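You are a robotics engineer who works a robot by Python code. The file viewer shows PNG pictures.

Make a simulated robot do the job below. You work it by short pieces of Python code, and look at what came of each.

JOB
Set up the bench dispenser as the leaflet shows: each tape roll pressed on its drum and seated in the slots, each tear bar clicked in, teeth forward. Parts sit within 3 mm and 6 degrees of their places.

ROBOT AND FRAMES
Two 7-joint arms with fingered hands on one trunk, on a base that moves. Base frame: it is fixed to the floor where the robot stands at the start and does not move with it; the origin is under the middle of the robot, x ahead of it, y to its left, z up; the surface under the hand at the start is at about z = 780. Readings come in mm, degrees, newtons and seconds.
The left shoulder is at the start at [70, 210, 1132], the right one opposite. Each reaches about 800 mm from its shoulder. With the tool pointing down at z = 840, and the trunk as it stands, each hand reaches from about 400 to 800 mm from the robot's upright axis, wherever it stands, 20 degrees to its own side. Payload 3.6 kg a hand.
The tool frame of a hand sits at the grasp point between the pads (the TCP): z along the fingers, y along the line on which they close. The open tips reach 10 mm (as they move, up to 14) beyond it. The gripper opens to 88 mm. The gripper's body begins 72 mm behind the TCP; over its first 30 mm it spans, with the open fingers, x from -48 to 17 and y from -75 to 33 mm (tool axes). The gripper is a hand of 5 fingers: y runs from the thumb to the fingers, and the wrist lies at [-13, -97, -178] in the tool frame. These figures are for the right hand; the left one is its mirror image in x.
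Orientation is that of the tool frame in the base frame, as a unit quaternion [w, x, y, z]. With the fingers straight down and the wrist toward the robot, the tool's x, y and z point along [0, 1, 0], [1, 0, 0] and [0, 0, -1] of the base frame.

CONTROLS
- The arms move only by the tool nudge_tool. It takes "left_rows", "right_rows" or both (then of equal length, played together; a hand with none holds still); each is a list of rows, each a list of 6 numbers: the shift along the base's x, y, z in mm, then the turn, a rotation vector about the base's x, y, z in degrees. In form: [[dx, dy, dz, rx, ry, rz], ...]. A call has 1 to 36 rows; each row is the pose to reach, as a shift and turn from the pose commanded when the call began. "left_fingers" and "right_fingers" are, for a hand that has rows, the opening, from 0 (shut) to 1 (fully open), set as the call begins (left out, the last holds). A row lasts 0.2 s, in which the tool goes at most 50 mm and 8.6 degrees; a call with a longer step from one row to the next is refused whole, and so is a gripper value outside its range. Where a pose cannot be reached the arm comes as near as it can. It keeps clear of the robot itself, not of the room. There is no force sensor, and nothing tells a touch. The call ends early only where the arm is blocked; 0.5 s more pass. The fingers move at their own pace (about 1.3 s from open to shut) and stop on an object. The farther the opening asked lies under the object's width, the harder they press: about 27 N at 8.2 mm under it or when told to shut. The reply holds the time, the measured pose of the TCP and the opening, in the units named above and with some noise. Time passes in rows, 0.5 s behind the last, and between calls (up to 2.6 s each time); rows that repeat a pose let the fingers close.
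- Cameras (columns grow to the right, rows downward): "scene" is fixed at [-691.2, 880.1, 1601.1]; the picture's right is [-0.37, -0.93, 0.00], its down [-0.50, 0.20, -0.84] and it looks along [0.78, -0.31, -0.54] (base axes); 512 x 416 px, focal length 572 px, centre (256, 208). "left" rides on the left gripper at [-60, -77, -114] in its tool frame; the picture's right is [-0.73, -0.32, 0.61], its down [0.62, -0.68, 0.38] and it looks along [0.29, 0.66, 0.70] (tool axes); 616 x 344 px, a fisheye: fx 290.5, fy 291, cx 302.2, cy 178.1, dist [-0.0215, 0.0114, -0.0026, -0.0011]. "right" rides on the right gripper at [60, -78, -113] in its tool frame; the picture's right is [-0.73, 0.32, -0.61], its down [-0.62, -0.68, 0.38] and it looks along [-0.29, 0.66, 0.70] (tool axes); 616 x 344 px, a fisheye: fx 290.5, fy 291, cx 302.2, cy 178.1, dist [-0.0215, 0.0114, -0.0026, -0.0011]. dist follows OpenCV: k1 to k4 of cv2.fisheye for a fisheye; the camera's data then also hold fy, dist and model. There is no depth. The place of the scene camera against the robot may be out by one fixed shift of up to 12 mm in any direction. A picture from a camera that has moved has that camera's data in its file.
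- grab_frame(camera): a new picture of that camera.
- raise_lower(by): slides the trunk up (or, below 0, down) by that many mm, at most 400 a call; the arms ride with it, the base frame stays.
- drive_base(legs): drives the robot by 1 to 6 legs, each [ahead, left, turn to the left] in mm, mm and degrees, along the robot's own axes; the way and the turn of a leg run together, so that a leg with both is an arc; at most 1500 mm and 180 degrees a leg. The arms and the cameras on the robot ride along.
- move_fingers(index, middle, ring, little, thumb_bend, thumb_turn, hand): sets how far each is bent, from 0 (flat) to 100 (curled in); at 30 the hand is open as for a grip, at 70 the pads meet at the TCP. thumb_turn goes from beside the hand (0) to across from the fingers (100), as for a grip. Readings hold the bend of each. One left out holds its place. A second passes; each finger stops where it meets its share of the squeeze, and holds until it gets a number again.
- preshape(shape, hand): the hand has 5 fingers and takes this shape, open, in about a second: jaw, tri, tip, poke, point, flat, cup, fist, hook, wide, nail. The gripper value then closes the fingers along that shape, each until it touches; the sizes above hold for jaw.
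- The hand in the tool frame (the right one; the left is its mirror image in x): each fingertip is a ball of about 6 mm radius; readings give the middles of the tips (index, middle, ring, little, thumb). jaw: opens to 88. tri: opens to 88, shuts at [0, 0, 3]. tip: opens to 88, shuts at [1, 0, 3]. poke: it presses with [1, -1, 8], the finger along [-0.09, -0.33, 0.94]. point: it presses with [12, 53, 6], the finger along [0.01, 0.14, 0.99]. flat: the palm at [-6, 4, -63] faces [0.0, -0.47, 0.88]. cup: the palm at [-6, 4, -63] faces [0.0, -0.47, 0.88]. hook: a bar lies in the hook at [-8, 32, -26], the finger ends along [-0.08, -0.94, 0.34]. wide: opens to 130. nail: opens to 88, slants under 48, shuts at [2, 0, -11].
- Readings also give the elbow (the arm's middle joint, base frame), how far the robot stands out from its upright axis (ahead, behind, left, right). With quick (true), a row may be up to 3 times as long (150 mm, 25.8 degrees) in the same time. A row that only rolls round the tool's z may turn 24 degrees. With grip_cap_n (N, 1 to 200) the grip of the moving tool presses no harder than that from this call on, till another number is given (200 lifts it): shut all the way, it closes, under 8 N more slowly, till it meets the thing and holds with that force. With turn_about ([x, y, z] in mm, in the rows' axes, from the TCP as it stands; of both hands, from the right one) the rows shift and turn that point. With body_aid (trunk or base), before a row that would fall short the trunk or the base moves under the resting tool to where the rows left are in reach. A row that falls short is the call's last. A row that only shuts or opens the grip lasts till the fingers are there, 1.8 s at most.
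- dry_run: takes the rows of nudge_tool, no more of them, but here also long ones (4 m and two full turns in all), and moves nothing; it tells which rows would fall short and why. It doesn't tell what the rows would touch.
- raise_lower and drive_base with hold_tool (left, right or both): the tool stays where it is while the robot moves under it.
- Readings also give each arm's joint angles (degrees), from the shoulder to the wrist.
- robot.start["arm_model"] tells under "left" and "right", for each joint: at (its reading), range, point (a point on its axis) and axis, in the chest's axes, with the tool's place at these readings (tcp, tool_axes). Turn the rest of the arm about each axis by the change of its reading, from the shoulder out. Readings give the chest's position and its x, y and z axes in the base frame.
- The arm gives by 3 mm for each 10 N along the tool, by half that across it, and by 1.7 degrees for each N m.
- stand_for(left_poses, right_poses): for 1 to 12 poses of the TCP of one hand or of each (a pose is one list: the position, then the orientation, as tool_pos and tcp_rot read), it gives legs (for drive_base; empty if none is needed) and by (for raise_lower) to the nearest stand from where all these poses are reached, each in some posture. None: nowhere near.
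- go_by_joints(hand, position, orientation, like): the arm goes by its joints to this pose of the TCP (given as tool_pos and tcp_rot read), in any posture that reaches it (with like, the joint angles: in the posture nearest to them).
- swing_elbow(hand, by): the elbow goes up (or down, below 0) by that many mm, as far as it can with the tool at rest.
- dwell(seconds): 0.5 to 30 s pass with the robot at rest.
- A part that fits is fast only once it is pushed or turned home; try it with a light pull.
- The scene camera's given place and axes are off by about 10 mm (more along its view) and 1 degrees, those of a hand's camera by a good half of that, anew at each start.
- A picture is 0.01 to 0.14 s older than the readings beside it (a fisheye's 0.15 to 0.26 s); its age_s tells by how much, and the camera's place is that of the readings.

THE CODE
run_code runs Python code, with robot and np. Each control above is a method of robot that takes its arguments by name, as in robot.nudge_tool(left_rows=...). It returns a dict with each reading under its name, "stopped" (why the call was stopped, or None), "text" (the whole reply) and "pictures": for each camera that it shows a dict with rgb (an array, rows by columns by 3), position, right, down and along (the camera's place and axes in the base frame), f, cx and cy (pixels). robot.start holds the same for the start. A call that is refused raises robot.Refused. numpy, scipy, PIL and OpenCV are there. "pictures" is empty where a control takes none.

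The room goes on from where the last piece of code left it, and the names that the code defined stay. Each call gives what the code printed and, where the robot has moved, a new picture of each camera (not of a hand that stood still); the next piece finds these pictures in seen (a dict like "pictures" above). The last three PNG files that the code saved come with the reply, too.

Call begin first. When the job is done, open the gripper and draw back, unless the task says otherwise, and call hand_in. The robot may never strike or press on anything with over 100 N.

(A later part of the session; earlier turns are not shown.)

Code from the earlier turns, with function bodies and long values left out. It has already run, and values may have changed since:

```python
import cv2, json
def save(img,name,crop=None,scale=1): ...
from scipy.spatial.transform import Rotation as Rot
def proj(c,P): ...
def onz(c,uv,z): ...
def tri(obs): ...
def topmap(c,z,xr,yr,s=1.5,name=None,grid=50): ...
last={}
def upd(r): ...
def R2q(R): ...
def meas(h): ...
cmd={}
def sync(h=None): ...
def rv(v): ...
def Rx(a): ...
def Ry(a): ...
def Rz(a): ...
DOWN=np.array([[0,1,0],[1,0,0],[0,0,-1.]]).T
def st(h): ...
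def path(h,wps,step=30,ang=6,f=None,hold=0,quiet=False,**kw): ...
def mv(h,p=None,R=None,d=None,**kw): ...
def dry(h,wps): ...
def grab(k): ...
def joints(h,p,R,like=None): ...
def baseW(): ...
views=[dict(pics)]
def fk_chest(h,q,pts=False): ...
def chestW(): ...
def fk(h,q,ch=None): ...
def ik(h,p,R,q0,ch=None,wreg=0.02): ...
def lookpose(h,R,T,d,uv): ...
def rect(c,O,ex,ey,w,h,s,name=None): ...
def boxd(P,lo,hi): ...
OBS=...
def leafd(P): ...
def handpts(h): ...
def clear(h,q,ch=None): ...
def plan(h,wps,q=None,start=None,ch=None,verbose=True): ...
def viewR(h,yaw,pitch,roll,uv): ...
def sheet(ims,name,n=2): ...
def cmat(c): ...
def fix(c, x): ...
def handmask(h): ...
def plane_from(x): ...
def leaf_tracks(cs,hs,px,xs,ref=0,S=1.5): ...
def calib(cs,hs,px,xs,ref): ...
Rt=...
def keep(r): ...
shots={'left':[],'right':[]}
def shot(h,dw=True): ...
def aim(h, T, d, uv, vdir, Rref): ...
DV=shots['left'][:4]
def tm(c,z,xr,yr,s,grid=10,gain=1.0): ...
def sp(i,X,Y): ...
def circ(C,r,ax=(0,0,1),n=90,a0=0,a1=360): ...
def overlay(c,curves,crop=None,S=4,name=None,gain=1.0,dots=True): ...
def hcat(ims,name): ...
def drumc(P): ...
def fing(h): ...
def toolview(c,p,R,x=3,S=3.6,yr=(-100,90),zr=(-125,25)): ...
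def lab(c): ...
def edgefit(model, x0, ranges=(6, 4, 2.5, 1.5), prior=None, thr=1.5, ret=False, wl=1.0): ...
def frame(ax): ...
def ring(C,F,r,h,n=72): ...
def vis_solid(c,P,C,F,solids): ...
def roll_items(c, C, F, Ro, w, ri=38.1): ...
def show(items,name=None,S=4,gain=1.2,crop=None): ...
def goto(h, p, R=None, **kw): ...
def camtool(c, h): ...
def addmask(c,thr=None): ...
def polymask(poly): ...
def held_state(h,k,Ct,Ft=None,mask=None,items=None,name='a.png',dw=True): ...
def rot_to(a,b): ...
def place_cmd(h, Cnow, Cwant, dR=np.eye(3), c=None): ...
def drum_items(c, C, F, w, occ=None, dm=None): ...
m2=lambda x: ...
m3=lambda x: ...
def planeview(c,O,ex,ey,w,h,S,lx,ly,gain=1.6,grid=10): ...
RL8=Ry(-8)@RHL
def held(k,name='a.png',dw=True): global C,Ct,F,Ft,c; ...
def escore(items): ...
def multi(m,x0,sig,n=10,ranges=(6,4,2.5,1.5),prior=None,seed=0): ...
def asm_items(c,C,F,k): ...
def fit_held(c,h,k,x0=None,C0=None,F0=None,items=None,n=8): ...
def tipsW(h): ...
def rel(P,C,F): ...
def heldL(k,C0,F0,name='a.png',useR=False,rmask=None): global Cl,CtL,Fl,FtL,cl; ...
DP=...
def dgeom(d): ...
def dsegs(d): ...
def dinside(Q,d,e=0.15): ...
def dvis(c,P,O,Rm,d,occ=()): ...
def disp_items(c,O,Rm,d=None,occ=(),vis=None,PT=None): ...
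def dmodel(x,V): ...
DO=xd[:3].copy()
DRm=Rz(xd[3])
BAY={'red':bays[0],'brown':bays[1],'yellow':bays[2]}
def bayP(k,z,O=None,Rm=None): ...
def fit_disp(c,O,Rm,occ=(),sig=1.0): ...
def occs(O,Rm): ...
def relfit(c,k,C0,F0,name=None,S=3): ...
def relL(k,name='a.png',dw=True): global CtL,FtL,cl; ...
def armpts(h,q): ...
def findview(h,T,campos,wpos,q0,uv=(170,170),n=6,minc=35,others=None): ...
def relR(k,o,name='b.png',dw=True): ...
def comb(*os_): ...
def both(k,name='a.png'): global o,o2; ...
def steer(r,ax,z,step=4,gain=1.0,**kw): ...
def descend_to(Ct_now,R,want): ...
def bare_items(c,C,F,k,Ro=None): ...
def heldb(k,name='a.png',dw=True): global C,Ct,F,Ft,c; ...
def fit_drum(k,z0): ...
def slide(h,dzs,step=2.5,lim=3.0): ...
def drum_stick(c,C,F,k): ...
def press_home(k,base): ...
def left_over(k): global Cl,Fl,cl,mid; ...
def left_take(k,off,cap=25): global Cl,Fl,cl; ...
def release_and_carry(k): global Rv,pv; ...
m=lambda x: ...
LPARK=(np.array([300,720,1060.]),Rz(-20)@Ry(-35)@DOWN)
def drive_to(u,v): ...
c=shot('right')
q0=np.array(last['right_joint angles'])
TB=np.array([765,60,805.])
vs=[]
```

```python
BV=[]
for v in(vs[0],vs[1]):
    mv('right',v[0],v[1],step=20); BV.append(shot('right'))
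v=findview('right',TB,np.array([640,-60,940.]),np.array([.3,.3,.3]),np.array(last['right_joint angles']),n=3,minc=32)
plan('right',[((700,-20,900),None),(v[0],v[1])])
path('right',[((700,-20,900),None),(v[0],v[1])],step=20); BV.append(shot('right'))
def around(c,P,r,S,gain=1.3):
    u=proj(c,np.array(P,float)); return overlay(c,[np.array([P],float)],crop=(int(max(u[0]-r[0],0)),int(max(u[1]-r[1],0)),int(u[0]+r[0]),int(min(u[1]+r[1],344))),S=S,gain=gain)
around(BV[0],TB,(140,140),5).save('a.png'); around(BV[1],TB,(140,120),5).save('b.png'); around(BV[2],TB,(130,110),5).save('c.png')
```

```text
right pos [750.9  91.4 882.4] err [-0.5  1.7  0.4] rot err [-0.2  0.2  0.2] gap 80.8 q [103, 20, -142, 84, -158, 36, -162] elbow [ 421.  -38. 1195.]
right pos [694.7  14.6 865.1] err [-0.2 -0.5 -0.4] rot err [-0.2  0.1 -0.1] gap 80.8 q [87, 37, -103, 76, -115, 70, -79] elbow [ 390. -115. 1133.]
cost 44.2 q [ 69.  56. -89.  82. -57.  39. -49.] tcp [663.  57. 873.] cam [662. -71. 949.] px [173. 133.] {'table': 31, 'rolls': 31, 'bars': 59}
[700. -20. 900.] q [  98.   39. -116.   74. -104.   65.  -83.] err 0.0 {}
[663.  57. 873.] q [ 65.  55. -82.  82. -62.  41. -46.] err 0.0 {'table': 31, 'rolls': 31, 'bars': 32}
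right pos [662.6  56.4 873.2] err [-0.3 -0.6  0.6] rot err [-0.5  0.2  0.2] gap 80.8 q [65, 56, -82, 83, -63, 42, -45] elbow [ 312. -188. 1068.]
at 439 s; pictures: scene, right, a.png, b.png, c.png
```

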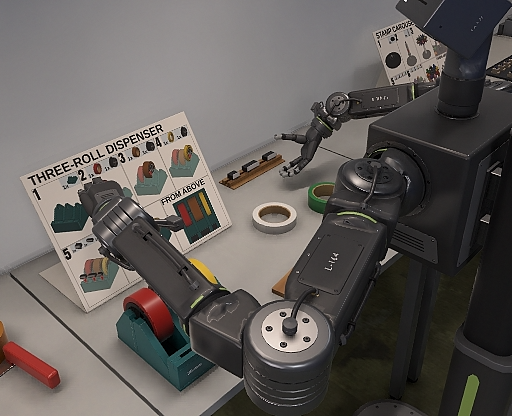

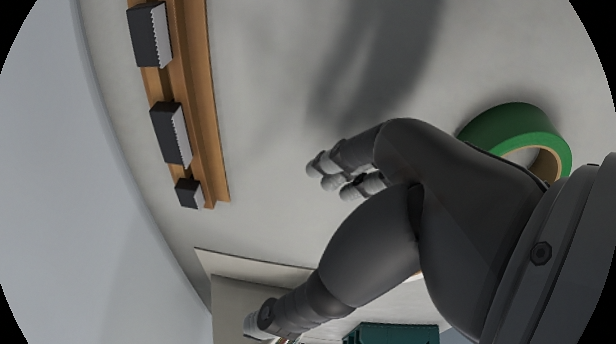

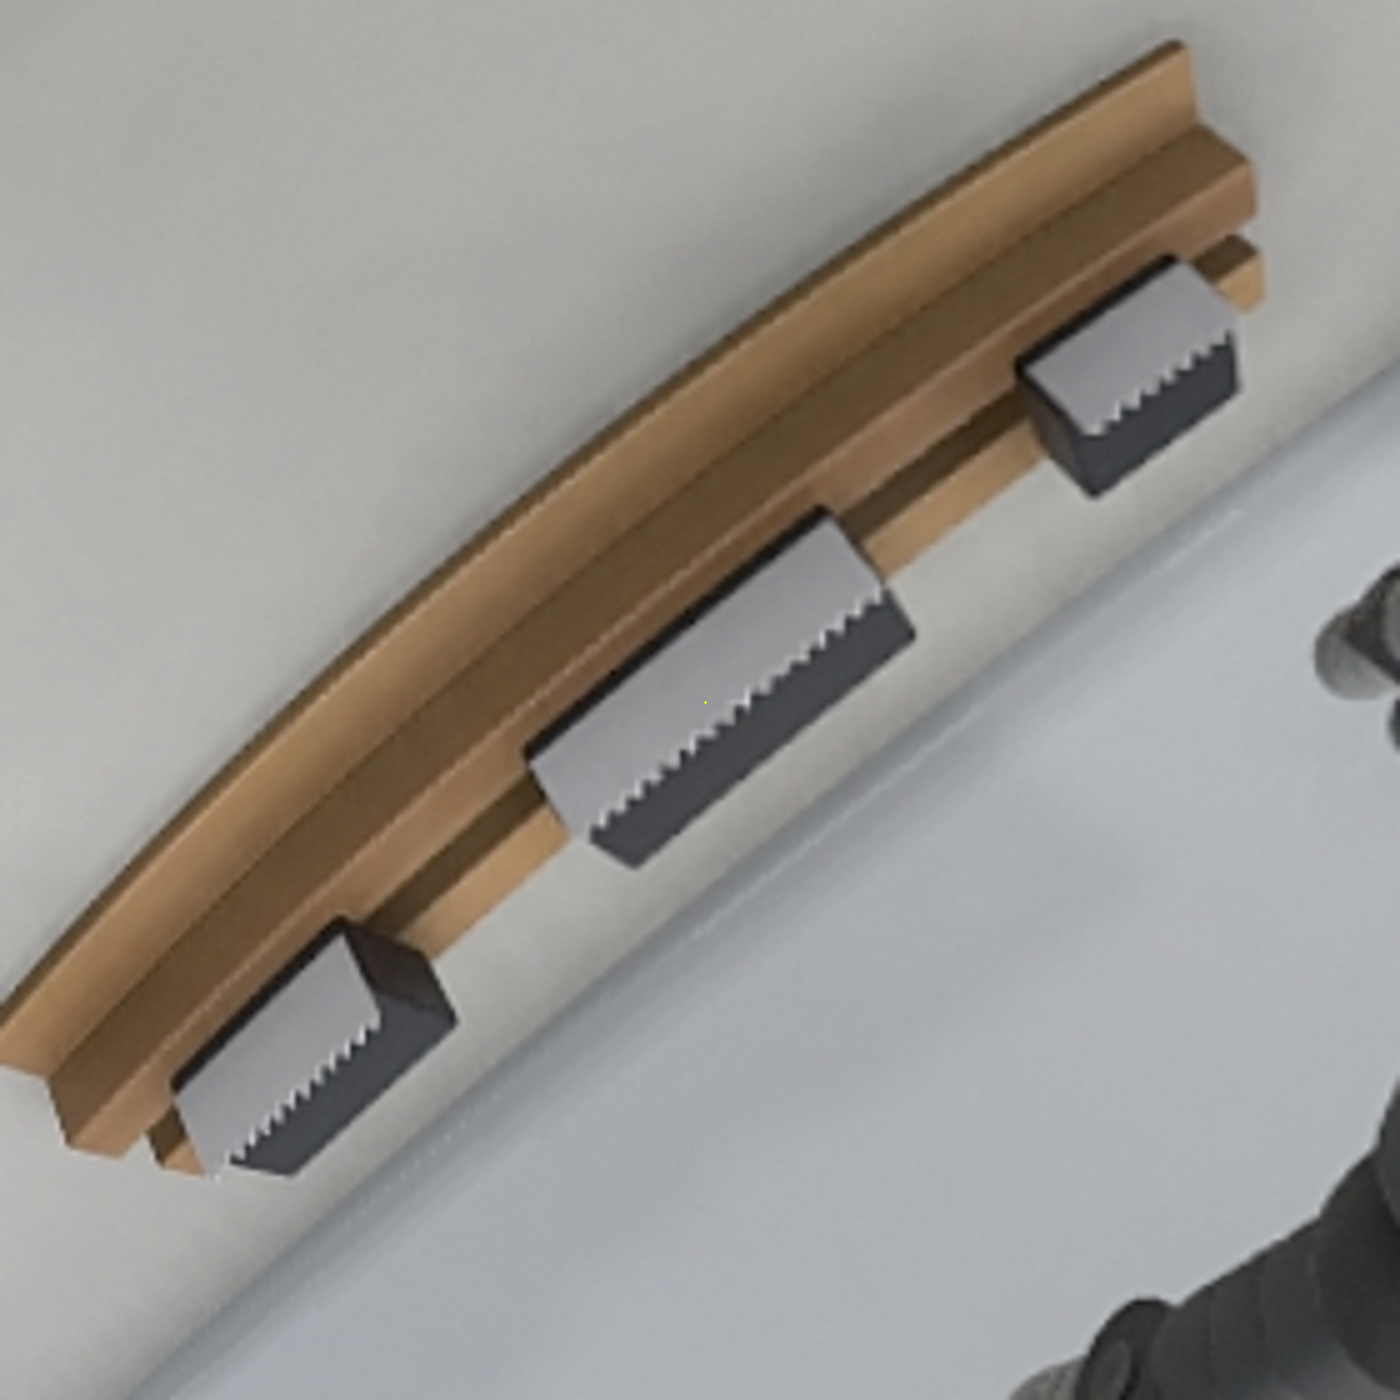

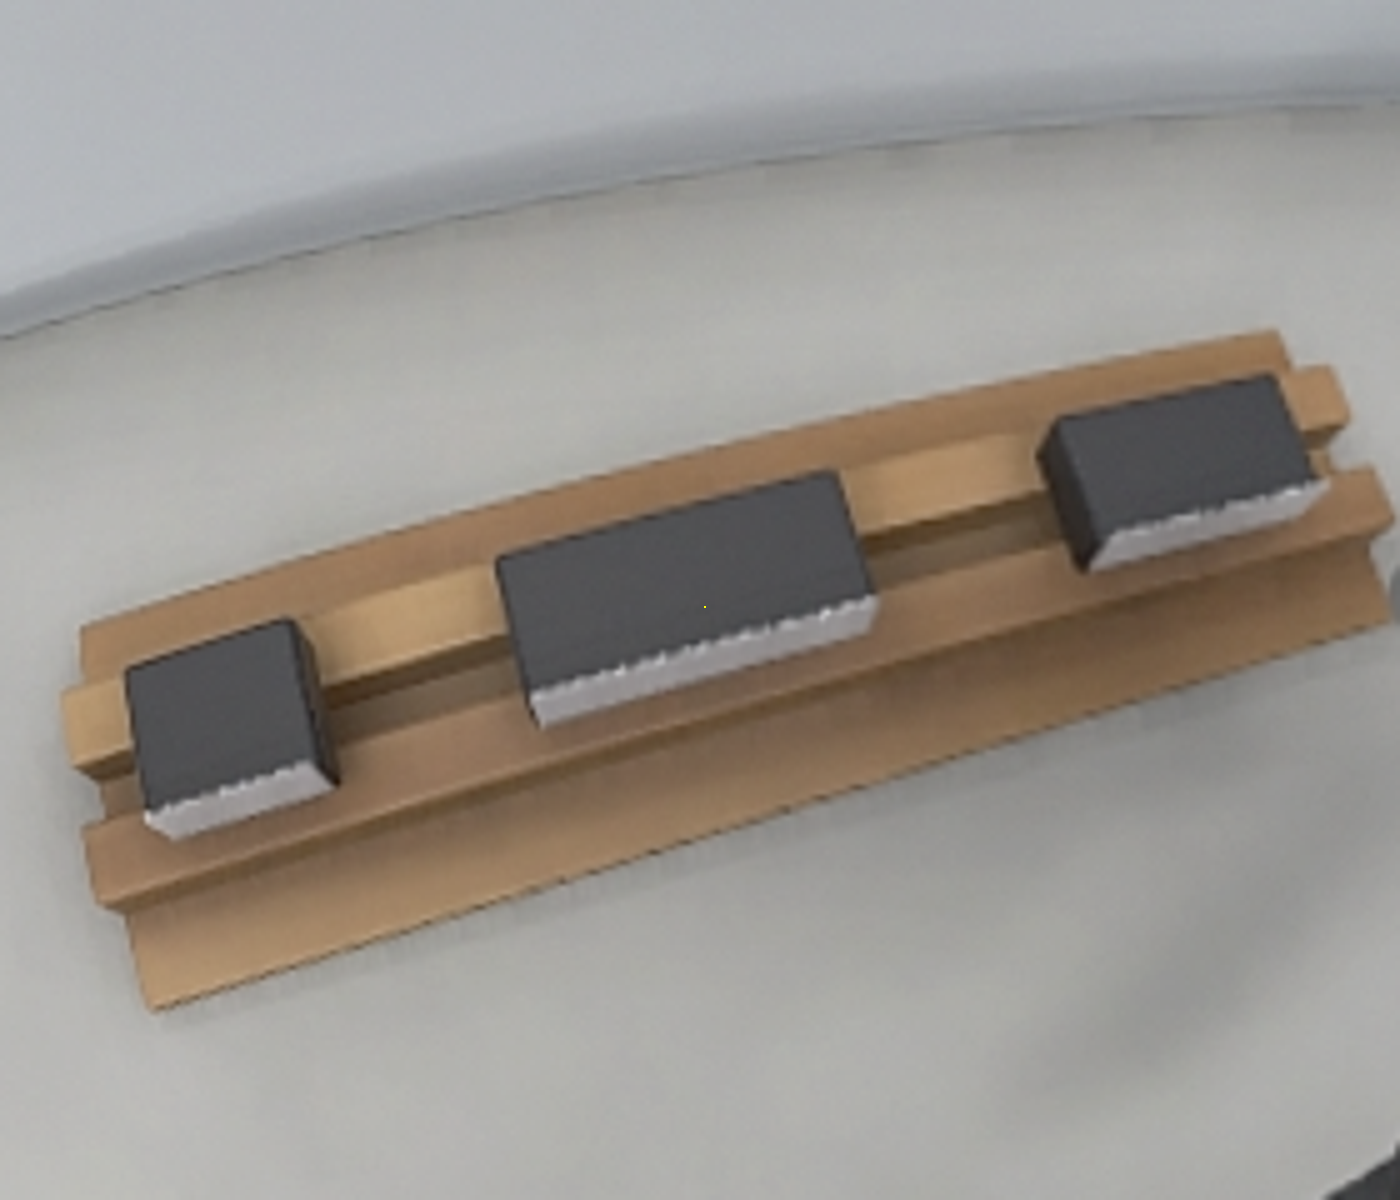

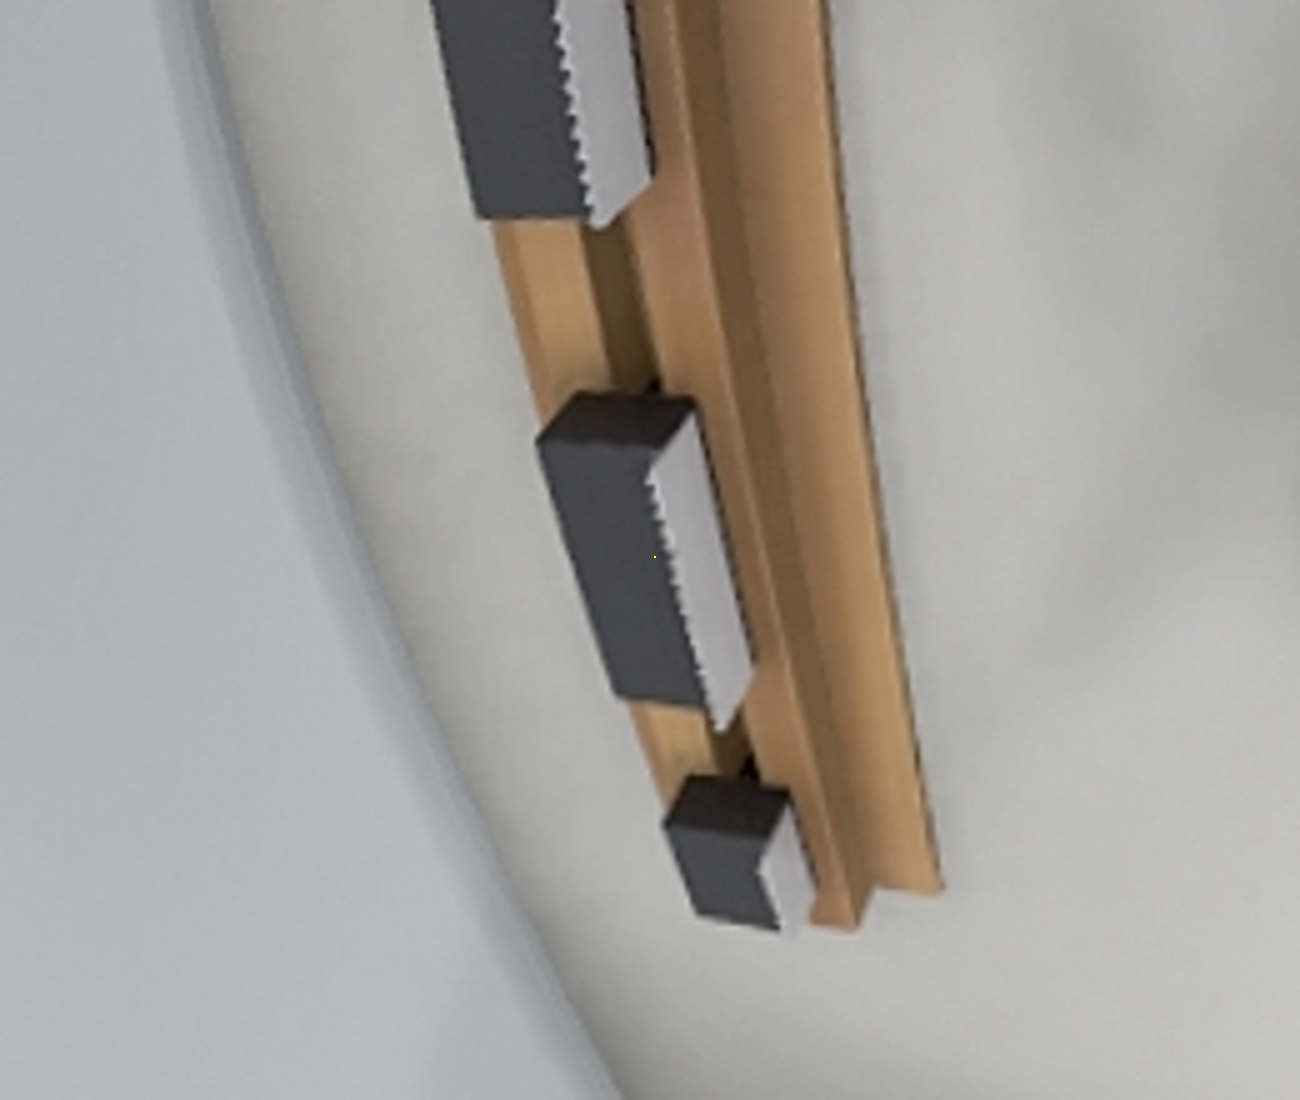

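```python
rr=[(140,140),(140,120),(130,110)]
def bp(i,X,Y):
    u=proj(BV[i],TB); x0=int(max(u[0]-rr[i][0],0)); y0=int(max(u[1]-rr[i][1],0)); return (BV[i],(x0+(X+.5)/5-.5,y0+(Y+.5)/5-.5))
for k,v in {'TBL':[(917,635),(494,559),(617,700)],'TBR':[(634,869),(836,468),(536,441)],'BFL':[(821,505),(541,728),(756,668)],'BFR':[(524,752),(872,633),(696,397)],
 'small TBL':[(1243,388),(123,668),(697,914)],'small TBR':[(1096,498),(291,617),(663,826)],'36 TBL':[(458,1020),(1060,416),(477,219)],'36 TBR':[(290,1177),(1273,373),None],
 'rail FL top':[(1250,160),(99,904),(858,932)],'plate FL top':[(1186,47),(151,1011),(941,893)]}.items(): print(k,*tri([bp(i,*p) for i,p in enumerate(v) if p]))
```

```text
TBL [777.43  88.03 809.37] [0.4, 0.5, 0.5]
TBR [778.43  37.18 809.53] [0.3, 0.8, 1.0]
BFL [755.99  87.19 798.22] [0.3, 0.4, 0.3]
BFR [757.44  36.49 797.54] [1.3, 0.6, 0.8]
small TBL [777.03 146.05 808.78] [0.6, 0.5, 0.7]
small TBR [776.8  118.95 809.54] [0.3, 0.7, 0.7]
36 TBL [779.27   2.05 809.41] [0.6, 1.2, 1.0]
36 TBR [780.45 -36.72 809.4 ] [0.1, 0.1]
rail FL top [750.11 160.86 795.53] [0.8, 0.7, 0.6]
plate FL top [736.15 160.51 783.26] [1.1, 0.8, 0.8]
at 439 s; pictures: none, as the robot has not moved
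```

```python
BP=dict(dx=10.,h=14.,ex=1.5,bt=0.8,be=1.0,bz0=1.5,bz1=16.,tx=3.0,te=-2.2,tz=10.)
def bsegs(w,b,tongue=False):
    L=w/2+b['ex']; Lb=w/2+b['be']; X=b['dx']; H=b['h']; xb=-X-b['bt']; S=[]
    S+=[((X,-L,H),(X,L,H),12),((X,-L,0),(X,L,0),12),((-X,-L,0),(-X,L,0),12)]
    for y in(-L,L): S+=[((-X,y,H),(X,y,H),7),((-X,y,0),(X,y,0),7),((X,y,0),(X,y,H),5)]
    S+=[((xb,-Lb,b['bz0']),(xb,Lb,b['bz0']),12)]
    for y in(-Lb,Lb): S+=[((xb,y,b['bz0']),(xb,y,b['bz1']-1),6)]
    if tongue:
        Lt=w/2+b['te']
        for x in(-b['tx'],b['tx']):
            S+=[((x,-Lt,-b['tz']),(x,Lt,-b['tz']),10)]
            for y in(-Lt,Lt): S+=[((x,y,0),(x,y,-b['tz']),4)]
        for y in(-Lt,Lt): S+=[((-b['tx'],y,-b['tz']),(b['tx'],y,-b['tz']),2)]
    P=[];T=[]
    for a,b_,n in S:
        a=np.array(a,float);b_=np.array(b_,float); f=(np.arange(n)+1)/(n+1)
        P.append(a+f[:,None]*(b_-a)); T.append(np.tile((b_-a)/np.linalg.norm(b_-a),(n,1)))
    return np.vstack(P),np.vstack(T)
def binside(Q,w,b,e=0.1):
    x,y,z=Q[...,0],np.abs(Q[...,1]),Q[...,2]
    return ((np.abs(x)<b['dx']-e)&(y<w/2+b['ex']-e)&(z>e)&(z<b['h']-e))|((x>-b['dx']-b['bt']+e)&(x<-b['dx']+.2)&(y<w/2+b['be']+.3)&(z>b['bz0']+e)&(z<b['bz1']+.7))|((np.abs(x)<b['tx']-e)&(y<w/2+b['te']-e)&(z>-b['tz']+e)&(z<.2))
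SB=np.r_[np.arange(0.3,6,0.3),np.arange(6,60,1.)]
def bvis(c,P,O,Rm,w,b):
    dd=c['position']-P; dd/=np.linalg.norm(dd,axis=1,keepdims=True); Q=P[:,None]+dd[:,None]*SB[None,:,None]
    return ~binside((Q-O)@Rm,w,b).any(1)
def bar_items(c,O,Rm,w,b=None,vis=None,tongue=False):
    b=b or BP; P,T=bsegs(w,b,tongue); P=O+P@Rm.T; T=T@Rm.T
    return [(c,P,T,vis if vis is not None else bvis(c,P,O,Rm,w,b))]
BW={'red':36,'brown':48,'yellow':24}
B0={'red':np.array([769.6,-17.5,795.5]),'brown':np.array([767.8,62.3,795.5]),'yellow':np.array([766.7,132.4,795.5])}
bk=['dx','h','ex','be','bz0']
def bm(x,V=None):
    b=dict(BP); b.update(dict(zip(bk,x[:5]))); out=[]; e=x[15:].reshape(3,3)
    for i,cc in enumerate(BV):
        for j,k in enumerate(BW):
            out+=bar_items(cc,B0[k]+np.r_[x[6+3*j:8+3*j],x[5]]+e[i],Rz(1.1+x[8+3*j]),BW[k],b,None if V is None else V[3*i+j])
    return out
x=np.r_[[BP[k] for k in bk],np.zeros(19)]
for it_ in range(2):
    V=[v for *_,v in bm(x)]; x,info=edgefit(lambda x:bm(x,V),x,ranges=(3,2,1.2),thr=1.0,prior=lambda x:x[15:]*0.7)
print(info,dict(zip(bk,x[:5].round(2))),x[5],x[6:15].reshape(3,3),x[15:].reshape(3,3))
its=bm(x); show(its[0:3],'a.png',S=5); show(its[3:6],'b.png',S=5); xb_=x
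```

```text
(554, 0.16) {'dx': np.float64(10.34), 'h': np.float64(12.89), 'ex': np.float64(1.44), 'be': np.float64(1.07), 'bz0': np.float64(0.6)} 0.9896093593404169 [[-0.2   0.4  -0.05]
 [ 0.01  0.13  0.15]
 [-0.22 -0.5  -0.12]] [[ 0.42 -0.26  0.11]
 [-0.01  0.2   1.85]
 [-0.39  0.03 -0.38]]
at 439 s; pictures: a.png, b.png
```

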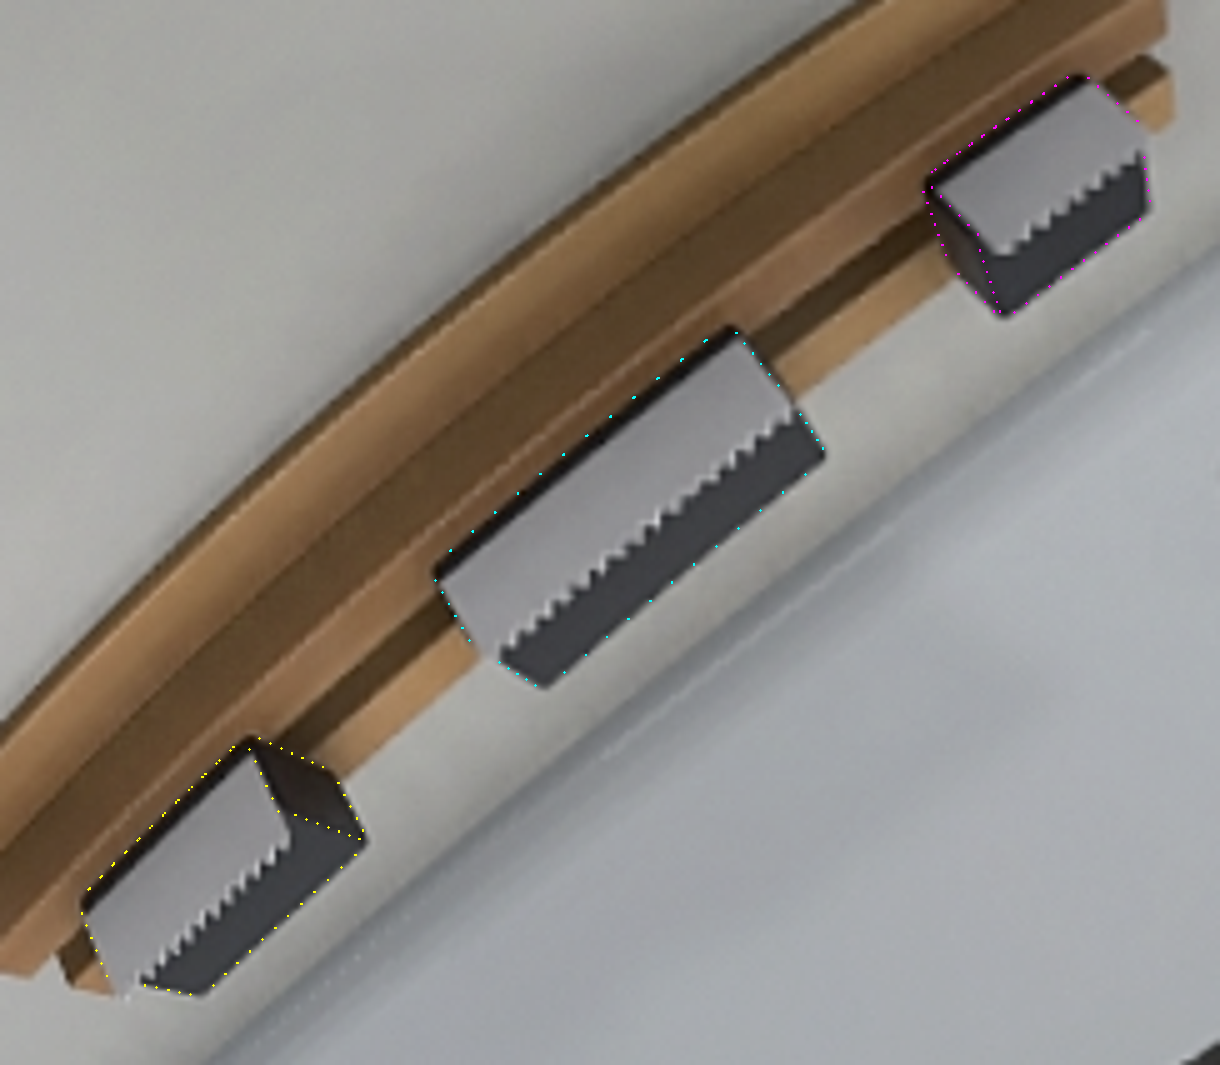

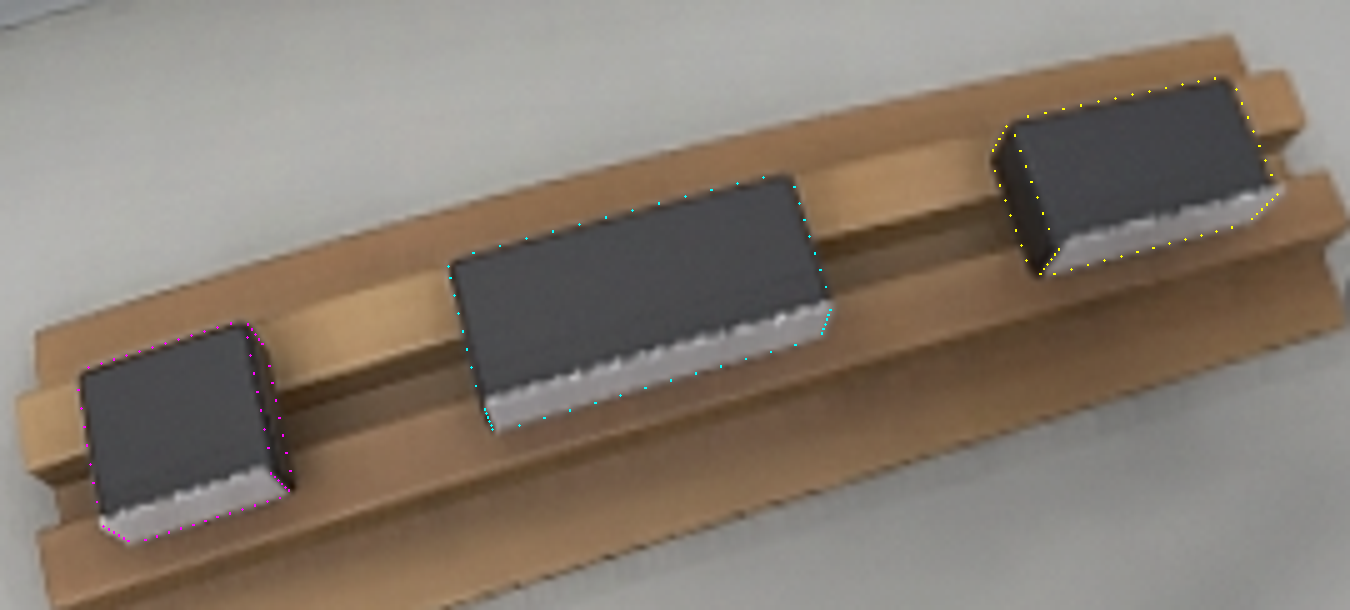

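```python
BP.update(bz0=2.2,dx=10.2,h=13.8,ex=1.45,be=1.05,bz1=16.)
bk=['dx','h','ex','be','bt']
x=xb_.copy(); x[:5]=[BP[k] for k in bk]; x[5]=0.2
for it_ in range(2):
    V=[v for *_,v in bm(x)]; x,info=edgefit(lambda x:bm(x,V),x,ranges=(1.2,1.0),thr=1.0,prior=lambda x:np.r_[x[15:]*0.7,(x[4]-0.8)*2])
print(info,dict(zip(bk,x[:5].round(2))),x[5],x[6:15].reshape(3,3),x[15:].reshape(3,3))
BP.update(dict(zip(bk,map(float,x[:5])))); its=bm(x); show(its[0:3],'b.png',S=4)
BAR={k:B0[k]+np.r_[x[6+3*j:8+3*j],x[5]] for j,k in enumerate(BW)}; print(BAR)
RB=Rz(1.1)@DOWN
XOFF={'red':-6.,'brown':-7.,'yellow':-1.}
def graspP(k): return BAR[k]-RB@np.array([XOFF[k],0.4,12.])
pg=graspP('red'); wv=[((700,0,910),RB),(pg+[0,0,32],RB)]
plan('right',wv+[(pg,RB)]); dry('right',wv+[(pg,RB)]);
```

```text
(637, 0.23) {'dx': np.float64(10.74), 'h': np.float64(12.23), 'ex': np.float64(1.53), 'be': np.float64(1.07), 'bt': np.float64(0.14)} 1.5971019219549554 [[-0.64  0.4  -0.14]
 [-0.38  0.12  0.12]
 [-0.67 -0.54  0.03]] [[ 0.6  -0.23  0.11]
 [-0.06  0.21  1.83]
 [-0.27  0.01 -0.38]]
{'red': array([768.96, -17.1 , 797.1 ]), 'brown': array([767.42,  62.42, 797.1 ]), 'yellow': array([766.03, 131.86, 797.1 ])}
[700.   0. 910.] q [  92.   48. -104.   85. -115.   50. -132.] err 0.0 {'table': 36, 'rolls': 44, 'bars': 27}
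[768. -11. 841.] q [  82.   33. -102.   53. -104.   39. -150.] err 0.0 {'wall': 12, 'bars': 12}
[768. -11. 809.] q [  78.   31. -102.   48. -103.   36. -152.] err 0.0 {'table': 19, 'wall': 12, 'bars': -1}
every row is in reach
right fingertips at the last pose, as now bent (base frame): [[745.0, 334.0, 807.0], [752.0, 321.0, 806.0], [759.0, 309.0, 809.0], [763.0, 295.0, 826.0], [658.0, 286.0, 808.0]]
at 441 s; pictures: scene, b.png
```

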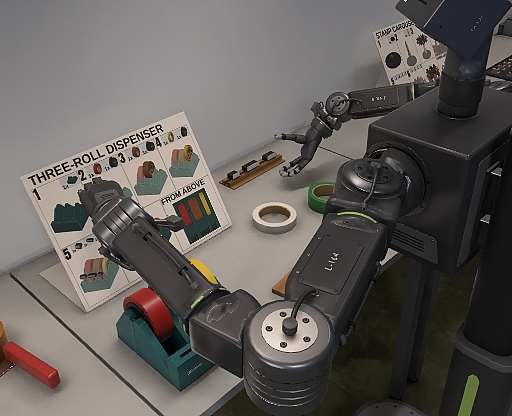

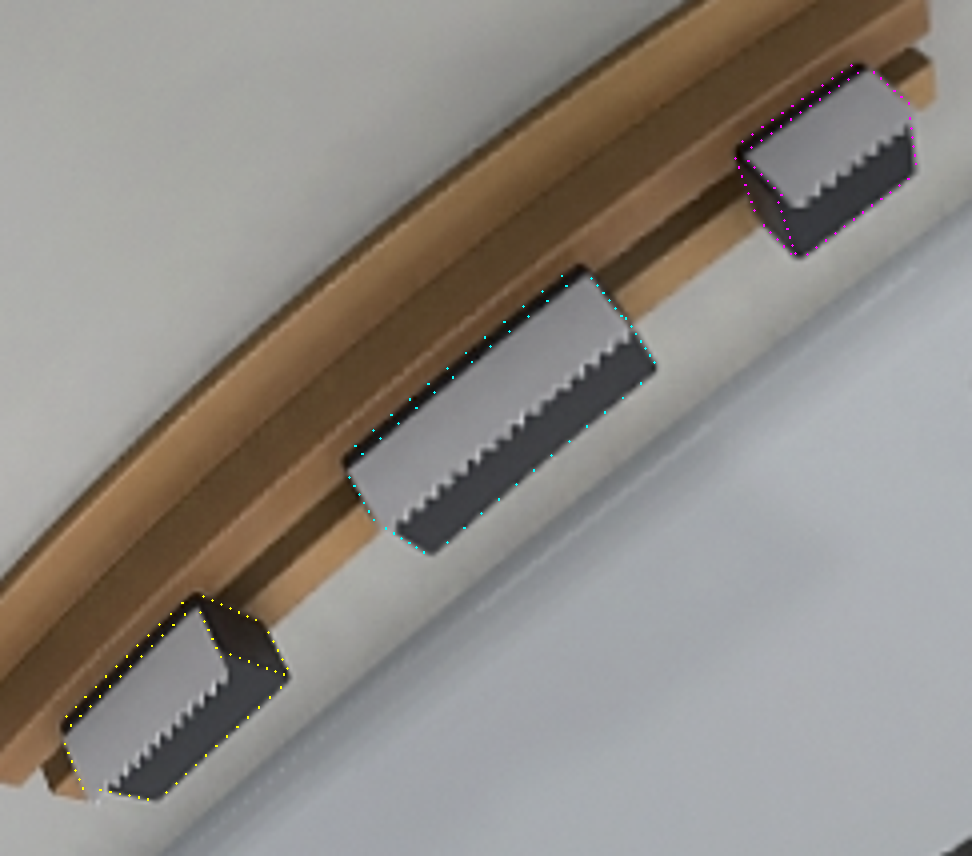

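```python
BP.update(dx=10.45,h=12.8,bt=0.6,bz0=2.2,bz1=15.)
for k in BAR: BAR[k]=BAR[k]+[0.2,0,-0.6]
pg=graspP('red')
mv('right',(700,0,910),RB,f=38/88); goto('right',pg+[0,0,30],RB,step=15); fing('right')
def fingermask(c,h,r_tip=7.5):
    m=np.zeros((344,616),np.uint8); p,R=camtool(c,h); tp=np.array(last[h+'_fingertips'])
    for i,t in enumerate(tp):
        sg=-1 if i==4 else 1
        chain=[(t,r_tip),(t+[0,sg*5,-7],8.5),(t+[0,sg*8,-15],9.5),(np.array([t[0],sg*(abs(t[1])*0.45+22),-30 if i<4 else -42]),11),(np.array([t[0],sg*26,-68]),15)]
        for (a,ra),(b,rb) in zip(chain[:-1],chain[1:]):
            for f_ in np.linspace(0,1,6):
                P=p+R@(a+(b-a)*f_); uv=proj(c,P); cv2.circle(m,(int(round(uv[0])),int(round(uv[1]))),int(290*(ra+(rb-ra)*f_)/np.linalg.norm(P-c['position'])+1),1,-1)
    body=np.array([(385,110),(470,132),(545,172),(616,140),(616,344),(420,344),(410,270),(390,200)])
    if h=='left': body=body.copy(); body[:,0]=np.maximum(604-body[:,0],0)
    cv2.fillPoly(m,[body],1); return m
def fit_bar(c,k,O,Rm,sig=(3,3,3,2,2,2),n=6,tongue=False,extra=None,ranges=(4,2.5,1.5,1.0)):
    w=BW[k]; V=bar_items(c,O,Rm,w,tongue=tongue)[0][3]
    if extra is not None: V=V&extra(bar_items(c,O,Rm,w,vis=V,tongue=tongue)[0][1])
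    P0_,T0_=bsegs(w,BP,tongue)
    def m(x):
        R_=rv(x[3:])@Rm; return [(c,O+x[:3]+P0_@R_.T,T0_@R_.T,V)]
    x,info=multi(m,np.zeros(6),np.array([1.2,1.2,1.2,1,1,1])*np.minimum(sig,1),n=n,ranges=ranges,prior=lambda x:x/np.array(sig)*0.5)
    return O+x[:3],rv(x[3:])@Rm,info,m(x)
def rvec(R): return np.degrees(Rot.from_matrix(R).as_rotvec())
def showm(it,name=None,S=7,pad=25,gain=1.5):
    c=dict(it[0][0]); img=c['rgb'].copy()
    if 'mask' in c:
        e=cv2.morphologyEx(c['mask'],cv2.MORPH_GRADIENT,np.ones((2,2),np.uint8))>0; img[e]=(0,60,160)
    c['rgb']=img; cur=[P[v] for _,P,T,v in it if v.any()]; uv=np.vstack([proj(c,k) for k in cur])
    crop=(int(max(uv[:,0].min()-pad,0)),int(max(uv[:,1].min()-pad,0)),int(min(uv[:,0].max()+pad,616)),int(min(uv[:,1].max()+pad,344)))
    return overlay(c,cur,crop=crop,S=S,gain=gain,name=name)
c=shot('right'); c['mask']=fingermask(c,'right')
O,Rm,info,it=fit_bar(c,'red',BAR['red'],Rz(1.1),sig=(3,3,2,.3,.3,1)); p,R=camtool(c,'right')
print(O,rvec(Rm),info,'in tool',R.T@(O-p)); showm(it,'a.png');
```

```text
right pos [700.1  -0.1 910.6] err [ 0.1 -0.1  0.6] rot err [-0.1 -0.2 -0. ] gap 38.0 q [88, 49, -97, 86, -117, 53, -134] elbow [ 353. -166. 1132.]
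right pos [768.7 -11.2 837.3] err [ 0.1 -0.2 -0.6] rot err [0.  0.  0.1] gap 38.0 q [79, 34, -96, 54, -108, 41, -150] elbow [ 396.  -98. 1092.]
right gap 38.0 bend [53.0, 53.0, 52.0, 53.0, 52.0, 100.0] tips [[4.5, 24.0, 2.9], [-8.9, 25.3, 3.4], [-23.7, 26.1, -0.1], [-36.3, 27.1, -10.2], [0.1, -26.3, 2.1]]
[769.74 -16.95 794.74] [ 0.72 -0.02  1.27] (60, 0.18, 218) in tool [-6.    1.91 42.25]
at 451 s; pictures: scene, right, a.png
```

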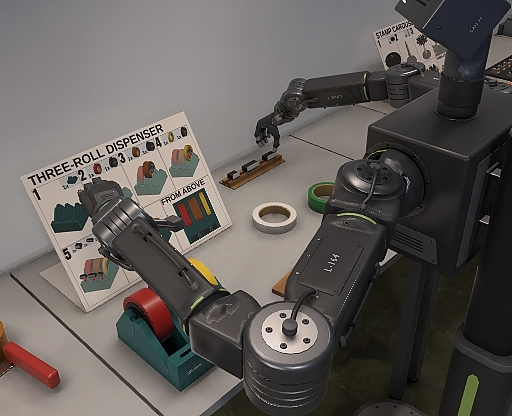

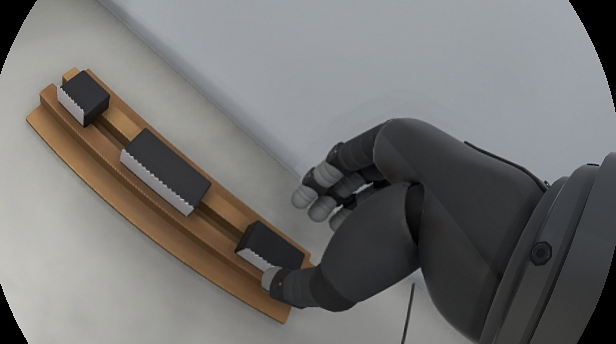

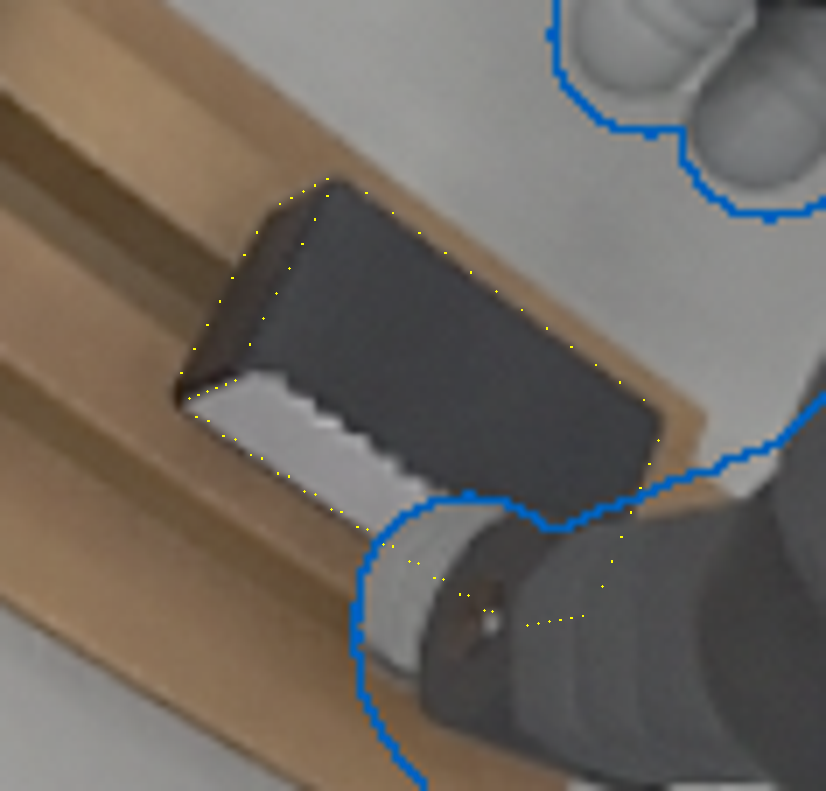

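```python
def bar_state(k,name='a.png',dw=True,sig=(3,3,3,3,3,3)):
    global c,O,Rm,Ot,Rt
    c=shot('right',dw); c['mask']=fingermask(c,'right'); p,R=camtool(c,'right')
    O,Rm,info,it=fit_bar(c,k,p+R@Ot,R@Rt,sig=sig); Ot=R.T@(O-p); Rt=R.T@Rm
    print('bar',O,rvec(Rm),info,'in tool',Ot,rvec(DOWN@Rt)); 
    return showm(it,name)
Ot=R.T@(O-p); Rt=R.T@Rm
descend_to(Ot,R,(-6,0.2,11.5)); Ot=np.array([-6,0.2,11.5])
mv('right',d=(0,0,0),f=0.0,hold=4,grip_cap_n=20); fing('right')
i1=bar_state('red',None,False)
mv('right',d=(0,0,18),step=3); mv('right',d=(0,0,20),step=8); fing('right')
i2=bar_state('red',None); hcat([i1,i2],'a.png')
```

```text
right pos [770.1 -11.3 808.5] err [-0.2 -0.2  1.4] rot err [-0.1 -0.1  0.1] gap 38.0 q [76, 31, -96, 49, -108, 38, -153] elbow [ 399.  -85. 1075.]
right pos [769.5 -11.1 807.1] err [-0.8 -0.1 -0. ] rot err [-0.1 -0.1  0.1] gap 15.0 q [76, 31, -96, 49, -108, 38, -152] elbow [ 400.  -85. 1071.]
right gap 15.0 bend [63.0, 64.0, 65.0, 69.0, 60.0, 100.0] tips [[5.4, 13.1, 2.7], [-9.0, 12.8, 2.8], [-22.7, 12.8, 1.1], [-37.0, 8.7, -9.6], [0.3, -16.8, 1.7]]
bar [772.77 -18.89 790.24] [-1.64 -2.69 -2.2 ] (33, 0.13, 102) in tool [-8.14  2.89 16.74] [-1.43 -2.73 -3.27]
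right pos [768.6 -10.4 825.9] err [-1.6  0.6  0.8] rot err [-0.1 -0.1  0.1] gap 14.6 q [78, 33, -96, 52, -108, 40, -151] elbow [ 396.  -93. 1085.]
right pos [768.1 -10.5 846.5] err [-2.1  0.5  1.4] rot err [-0.1 -0.1 -0.1] gap 14.6 q [80, 34, -95, 54, -108, 42, -151] elbow [ 397.  -99. 1096.]
right gap 14.6 bend [63.0, 64.0, 65.0, 69.0, 60.0, 100.0] tips [[5.4, 13.1, 2.7], [-9.0, 12.8, 2.8], [-22.6, 10.7, 0.0], [-37.0, 8.7, -9.6], [1.5, -16.1, 1.8]]
bar [774.35 -19.73 828.55] [-1.86 -3.91 -2.71] (32, 0.05, 118) in tool [-8.44  3.67 18.  ] [-1.75 -3.83 -3.78]
at 457 s; pictures: scene, right, a.png
```

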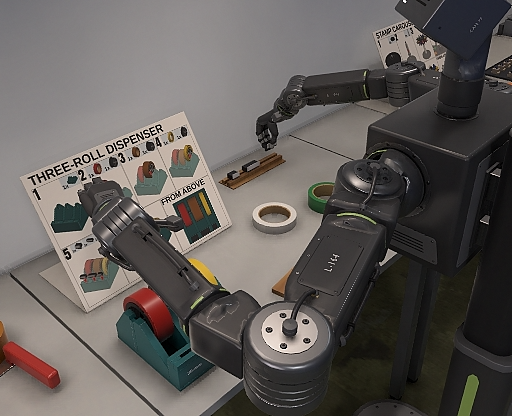

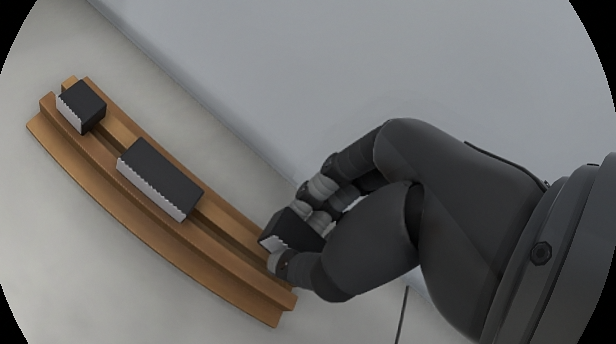

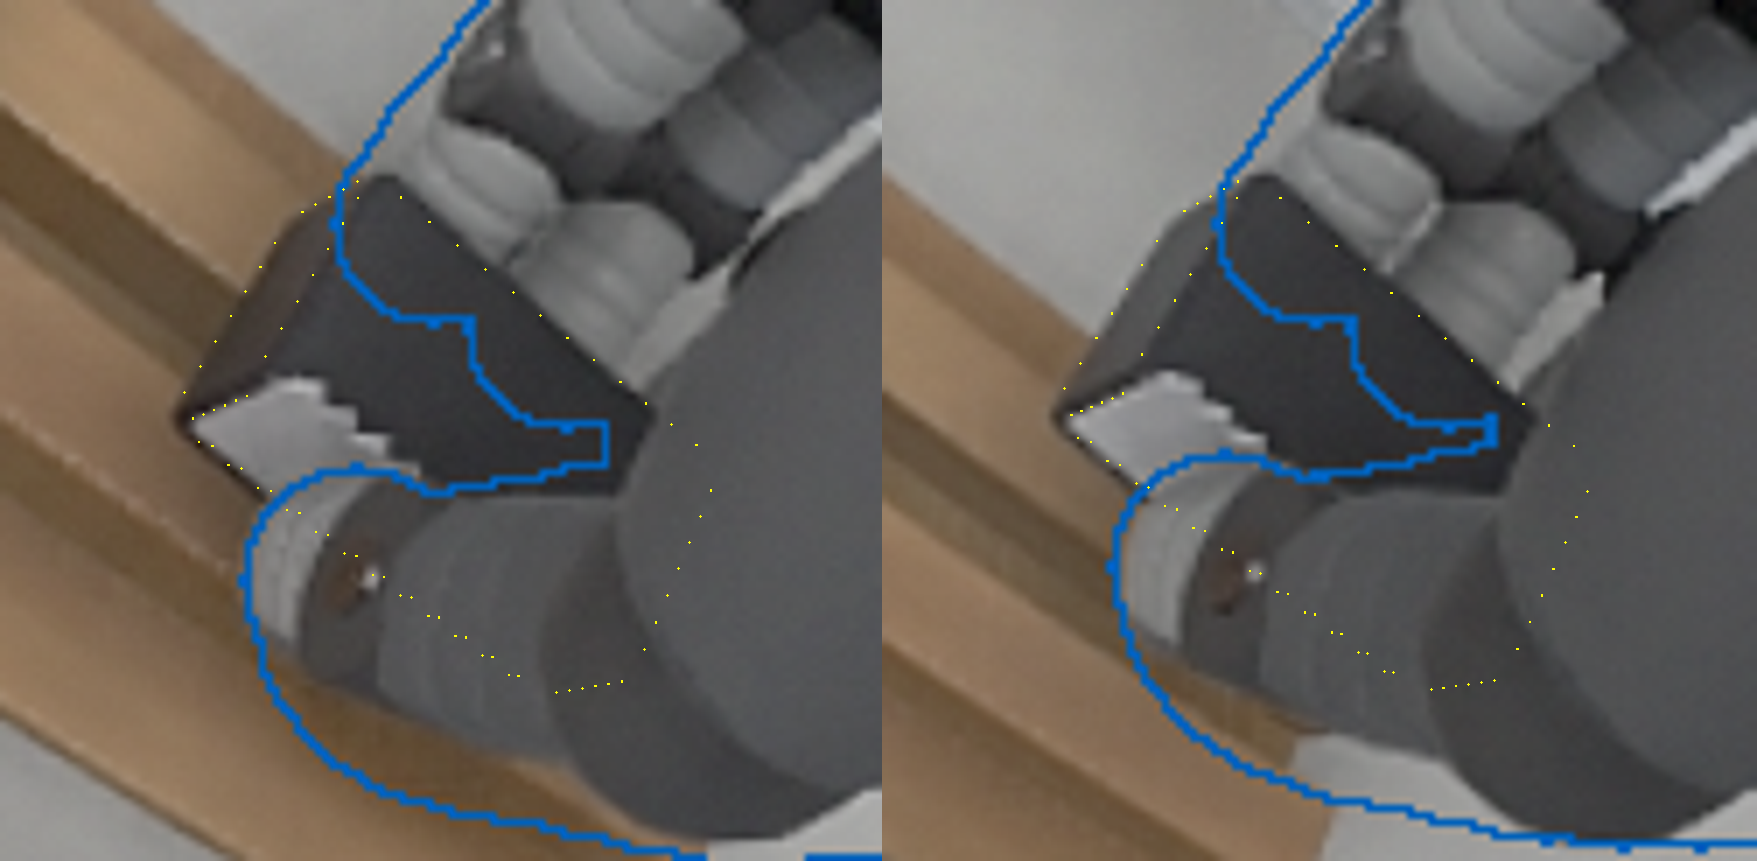

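```python
Ot=np.array([-6,-0.5,11.5]); Rt=DOWN.T@np.eye(3)
path('right',[((750,0,920),RB,20),((560,170,960),RB,30)])
drive_to(-128,480); fing('right')
SX=(DP['sx0']+DP['sx1'])/2
def sockP(k,z=0,O=None,Rm=None): return (DO if O is None else O)+(DRm if Rm is None else Rm)@np.array([SX,BAY[k],DP['zf']+z])
print(sockP('red'),sockP('brown'),sockP('yellow'))
RD=DRm@DOWN
ph=sockP('red',60)-RD@Ot
q=plan('right',[((340,560,960),RD),(ph,RD),(ph-[0,0,60],RD)])
dry('right',[((340,560,960),RD),(ph,RD),(ph-[0,0,60],RD)]);
oth=armpts('right',q)
for cp in([300,860,900.],[220,820,900.]):
    v=findview('left',sockP('red',10),np.array(cp),np.array([.3,.3,.3]),np.array(last['left_joint angles']),uv=(440,170),n=4,minc=30,others=oth)
```

```text
right pos [559.4 169.4 960.1] err [-0.6 -0.6  0.1] rot err [-0.1 -0.2 -0. ] gap 14.5 q [105, 38, -108, 120, -123, 72, -90] elbow [ 379. -119. 1206.]
base (array([-133.97,  481.07]), 0.1999999999999993)
left pos [ 293.9  901.7 1059.7] err [0. 0. 0.] rot err [0. 0. 0.] gap 86.1 q [100, 115, -96, 122, 117, -26, -30] elbow [-166.  980. 1126.]
right pos [366.  390.7 961.3] err [0. 0. 0.] rot err [0. 0. 0.] gap 14.5 q [105, 38, -108, 120, -123, 72, -91] elbow [ 188.  102. 1206.]
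right gap 14.5 bend [63.0, 64.0, 65.0, 69.0, 60.0, 100.0] tips [[5.4, 13.1, 2.7], [-9.0, 12.8, 2.8], [-23.4, 12.6, -0.4], [-37.0, 8.7, -9.6], [-0.5, -15.8, 2.1]]
[330.3  669.12 846.49] [329.74 607.71 846.49] [329.22 552.29 846.49]
[340. 560. 960.] q [ 120.   -1. -121.  104. -106.   63.  -69.] err 0.0 {'disp2': 39}
[331. 675. 918.] q [ 106.  -19. -115.   80. -107.   70.  -73.] err 0.0 {'disp2': -2}
[331. 675. 858.] q [  95.  -20. -117.   76. -118.   71.  -72.] err 0.0 {'disp': -1, 'disp2': -9}
every row is in reach
right fingertips at the last pose, as now bent (base frame): [[31.0, 761.0, 855.0], [37.0, 748.0, 855.0], [42.0, 735.0, 858.0], [44.0, 722.0, 868.0], [7.0, 745.0, 856.0]]
cost 288.4 q [  55.   78.  -68.  100.  151.  -34. -129.] tcp [405. 763. 954.] cam [287. 855. 961.] px [439.  54.] {'otherL': 29, 'disp2': 49}
cost 116.1 q [ 108.   89. -139.  116.   72.    8.  -16.] tcp [351. 795. 898.] cam [207. 813. 932.] px [445.  84.] {'otherL': 29}
at 463 s; pictures: scene, right, left
```

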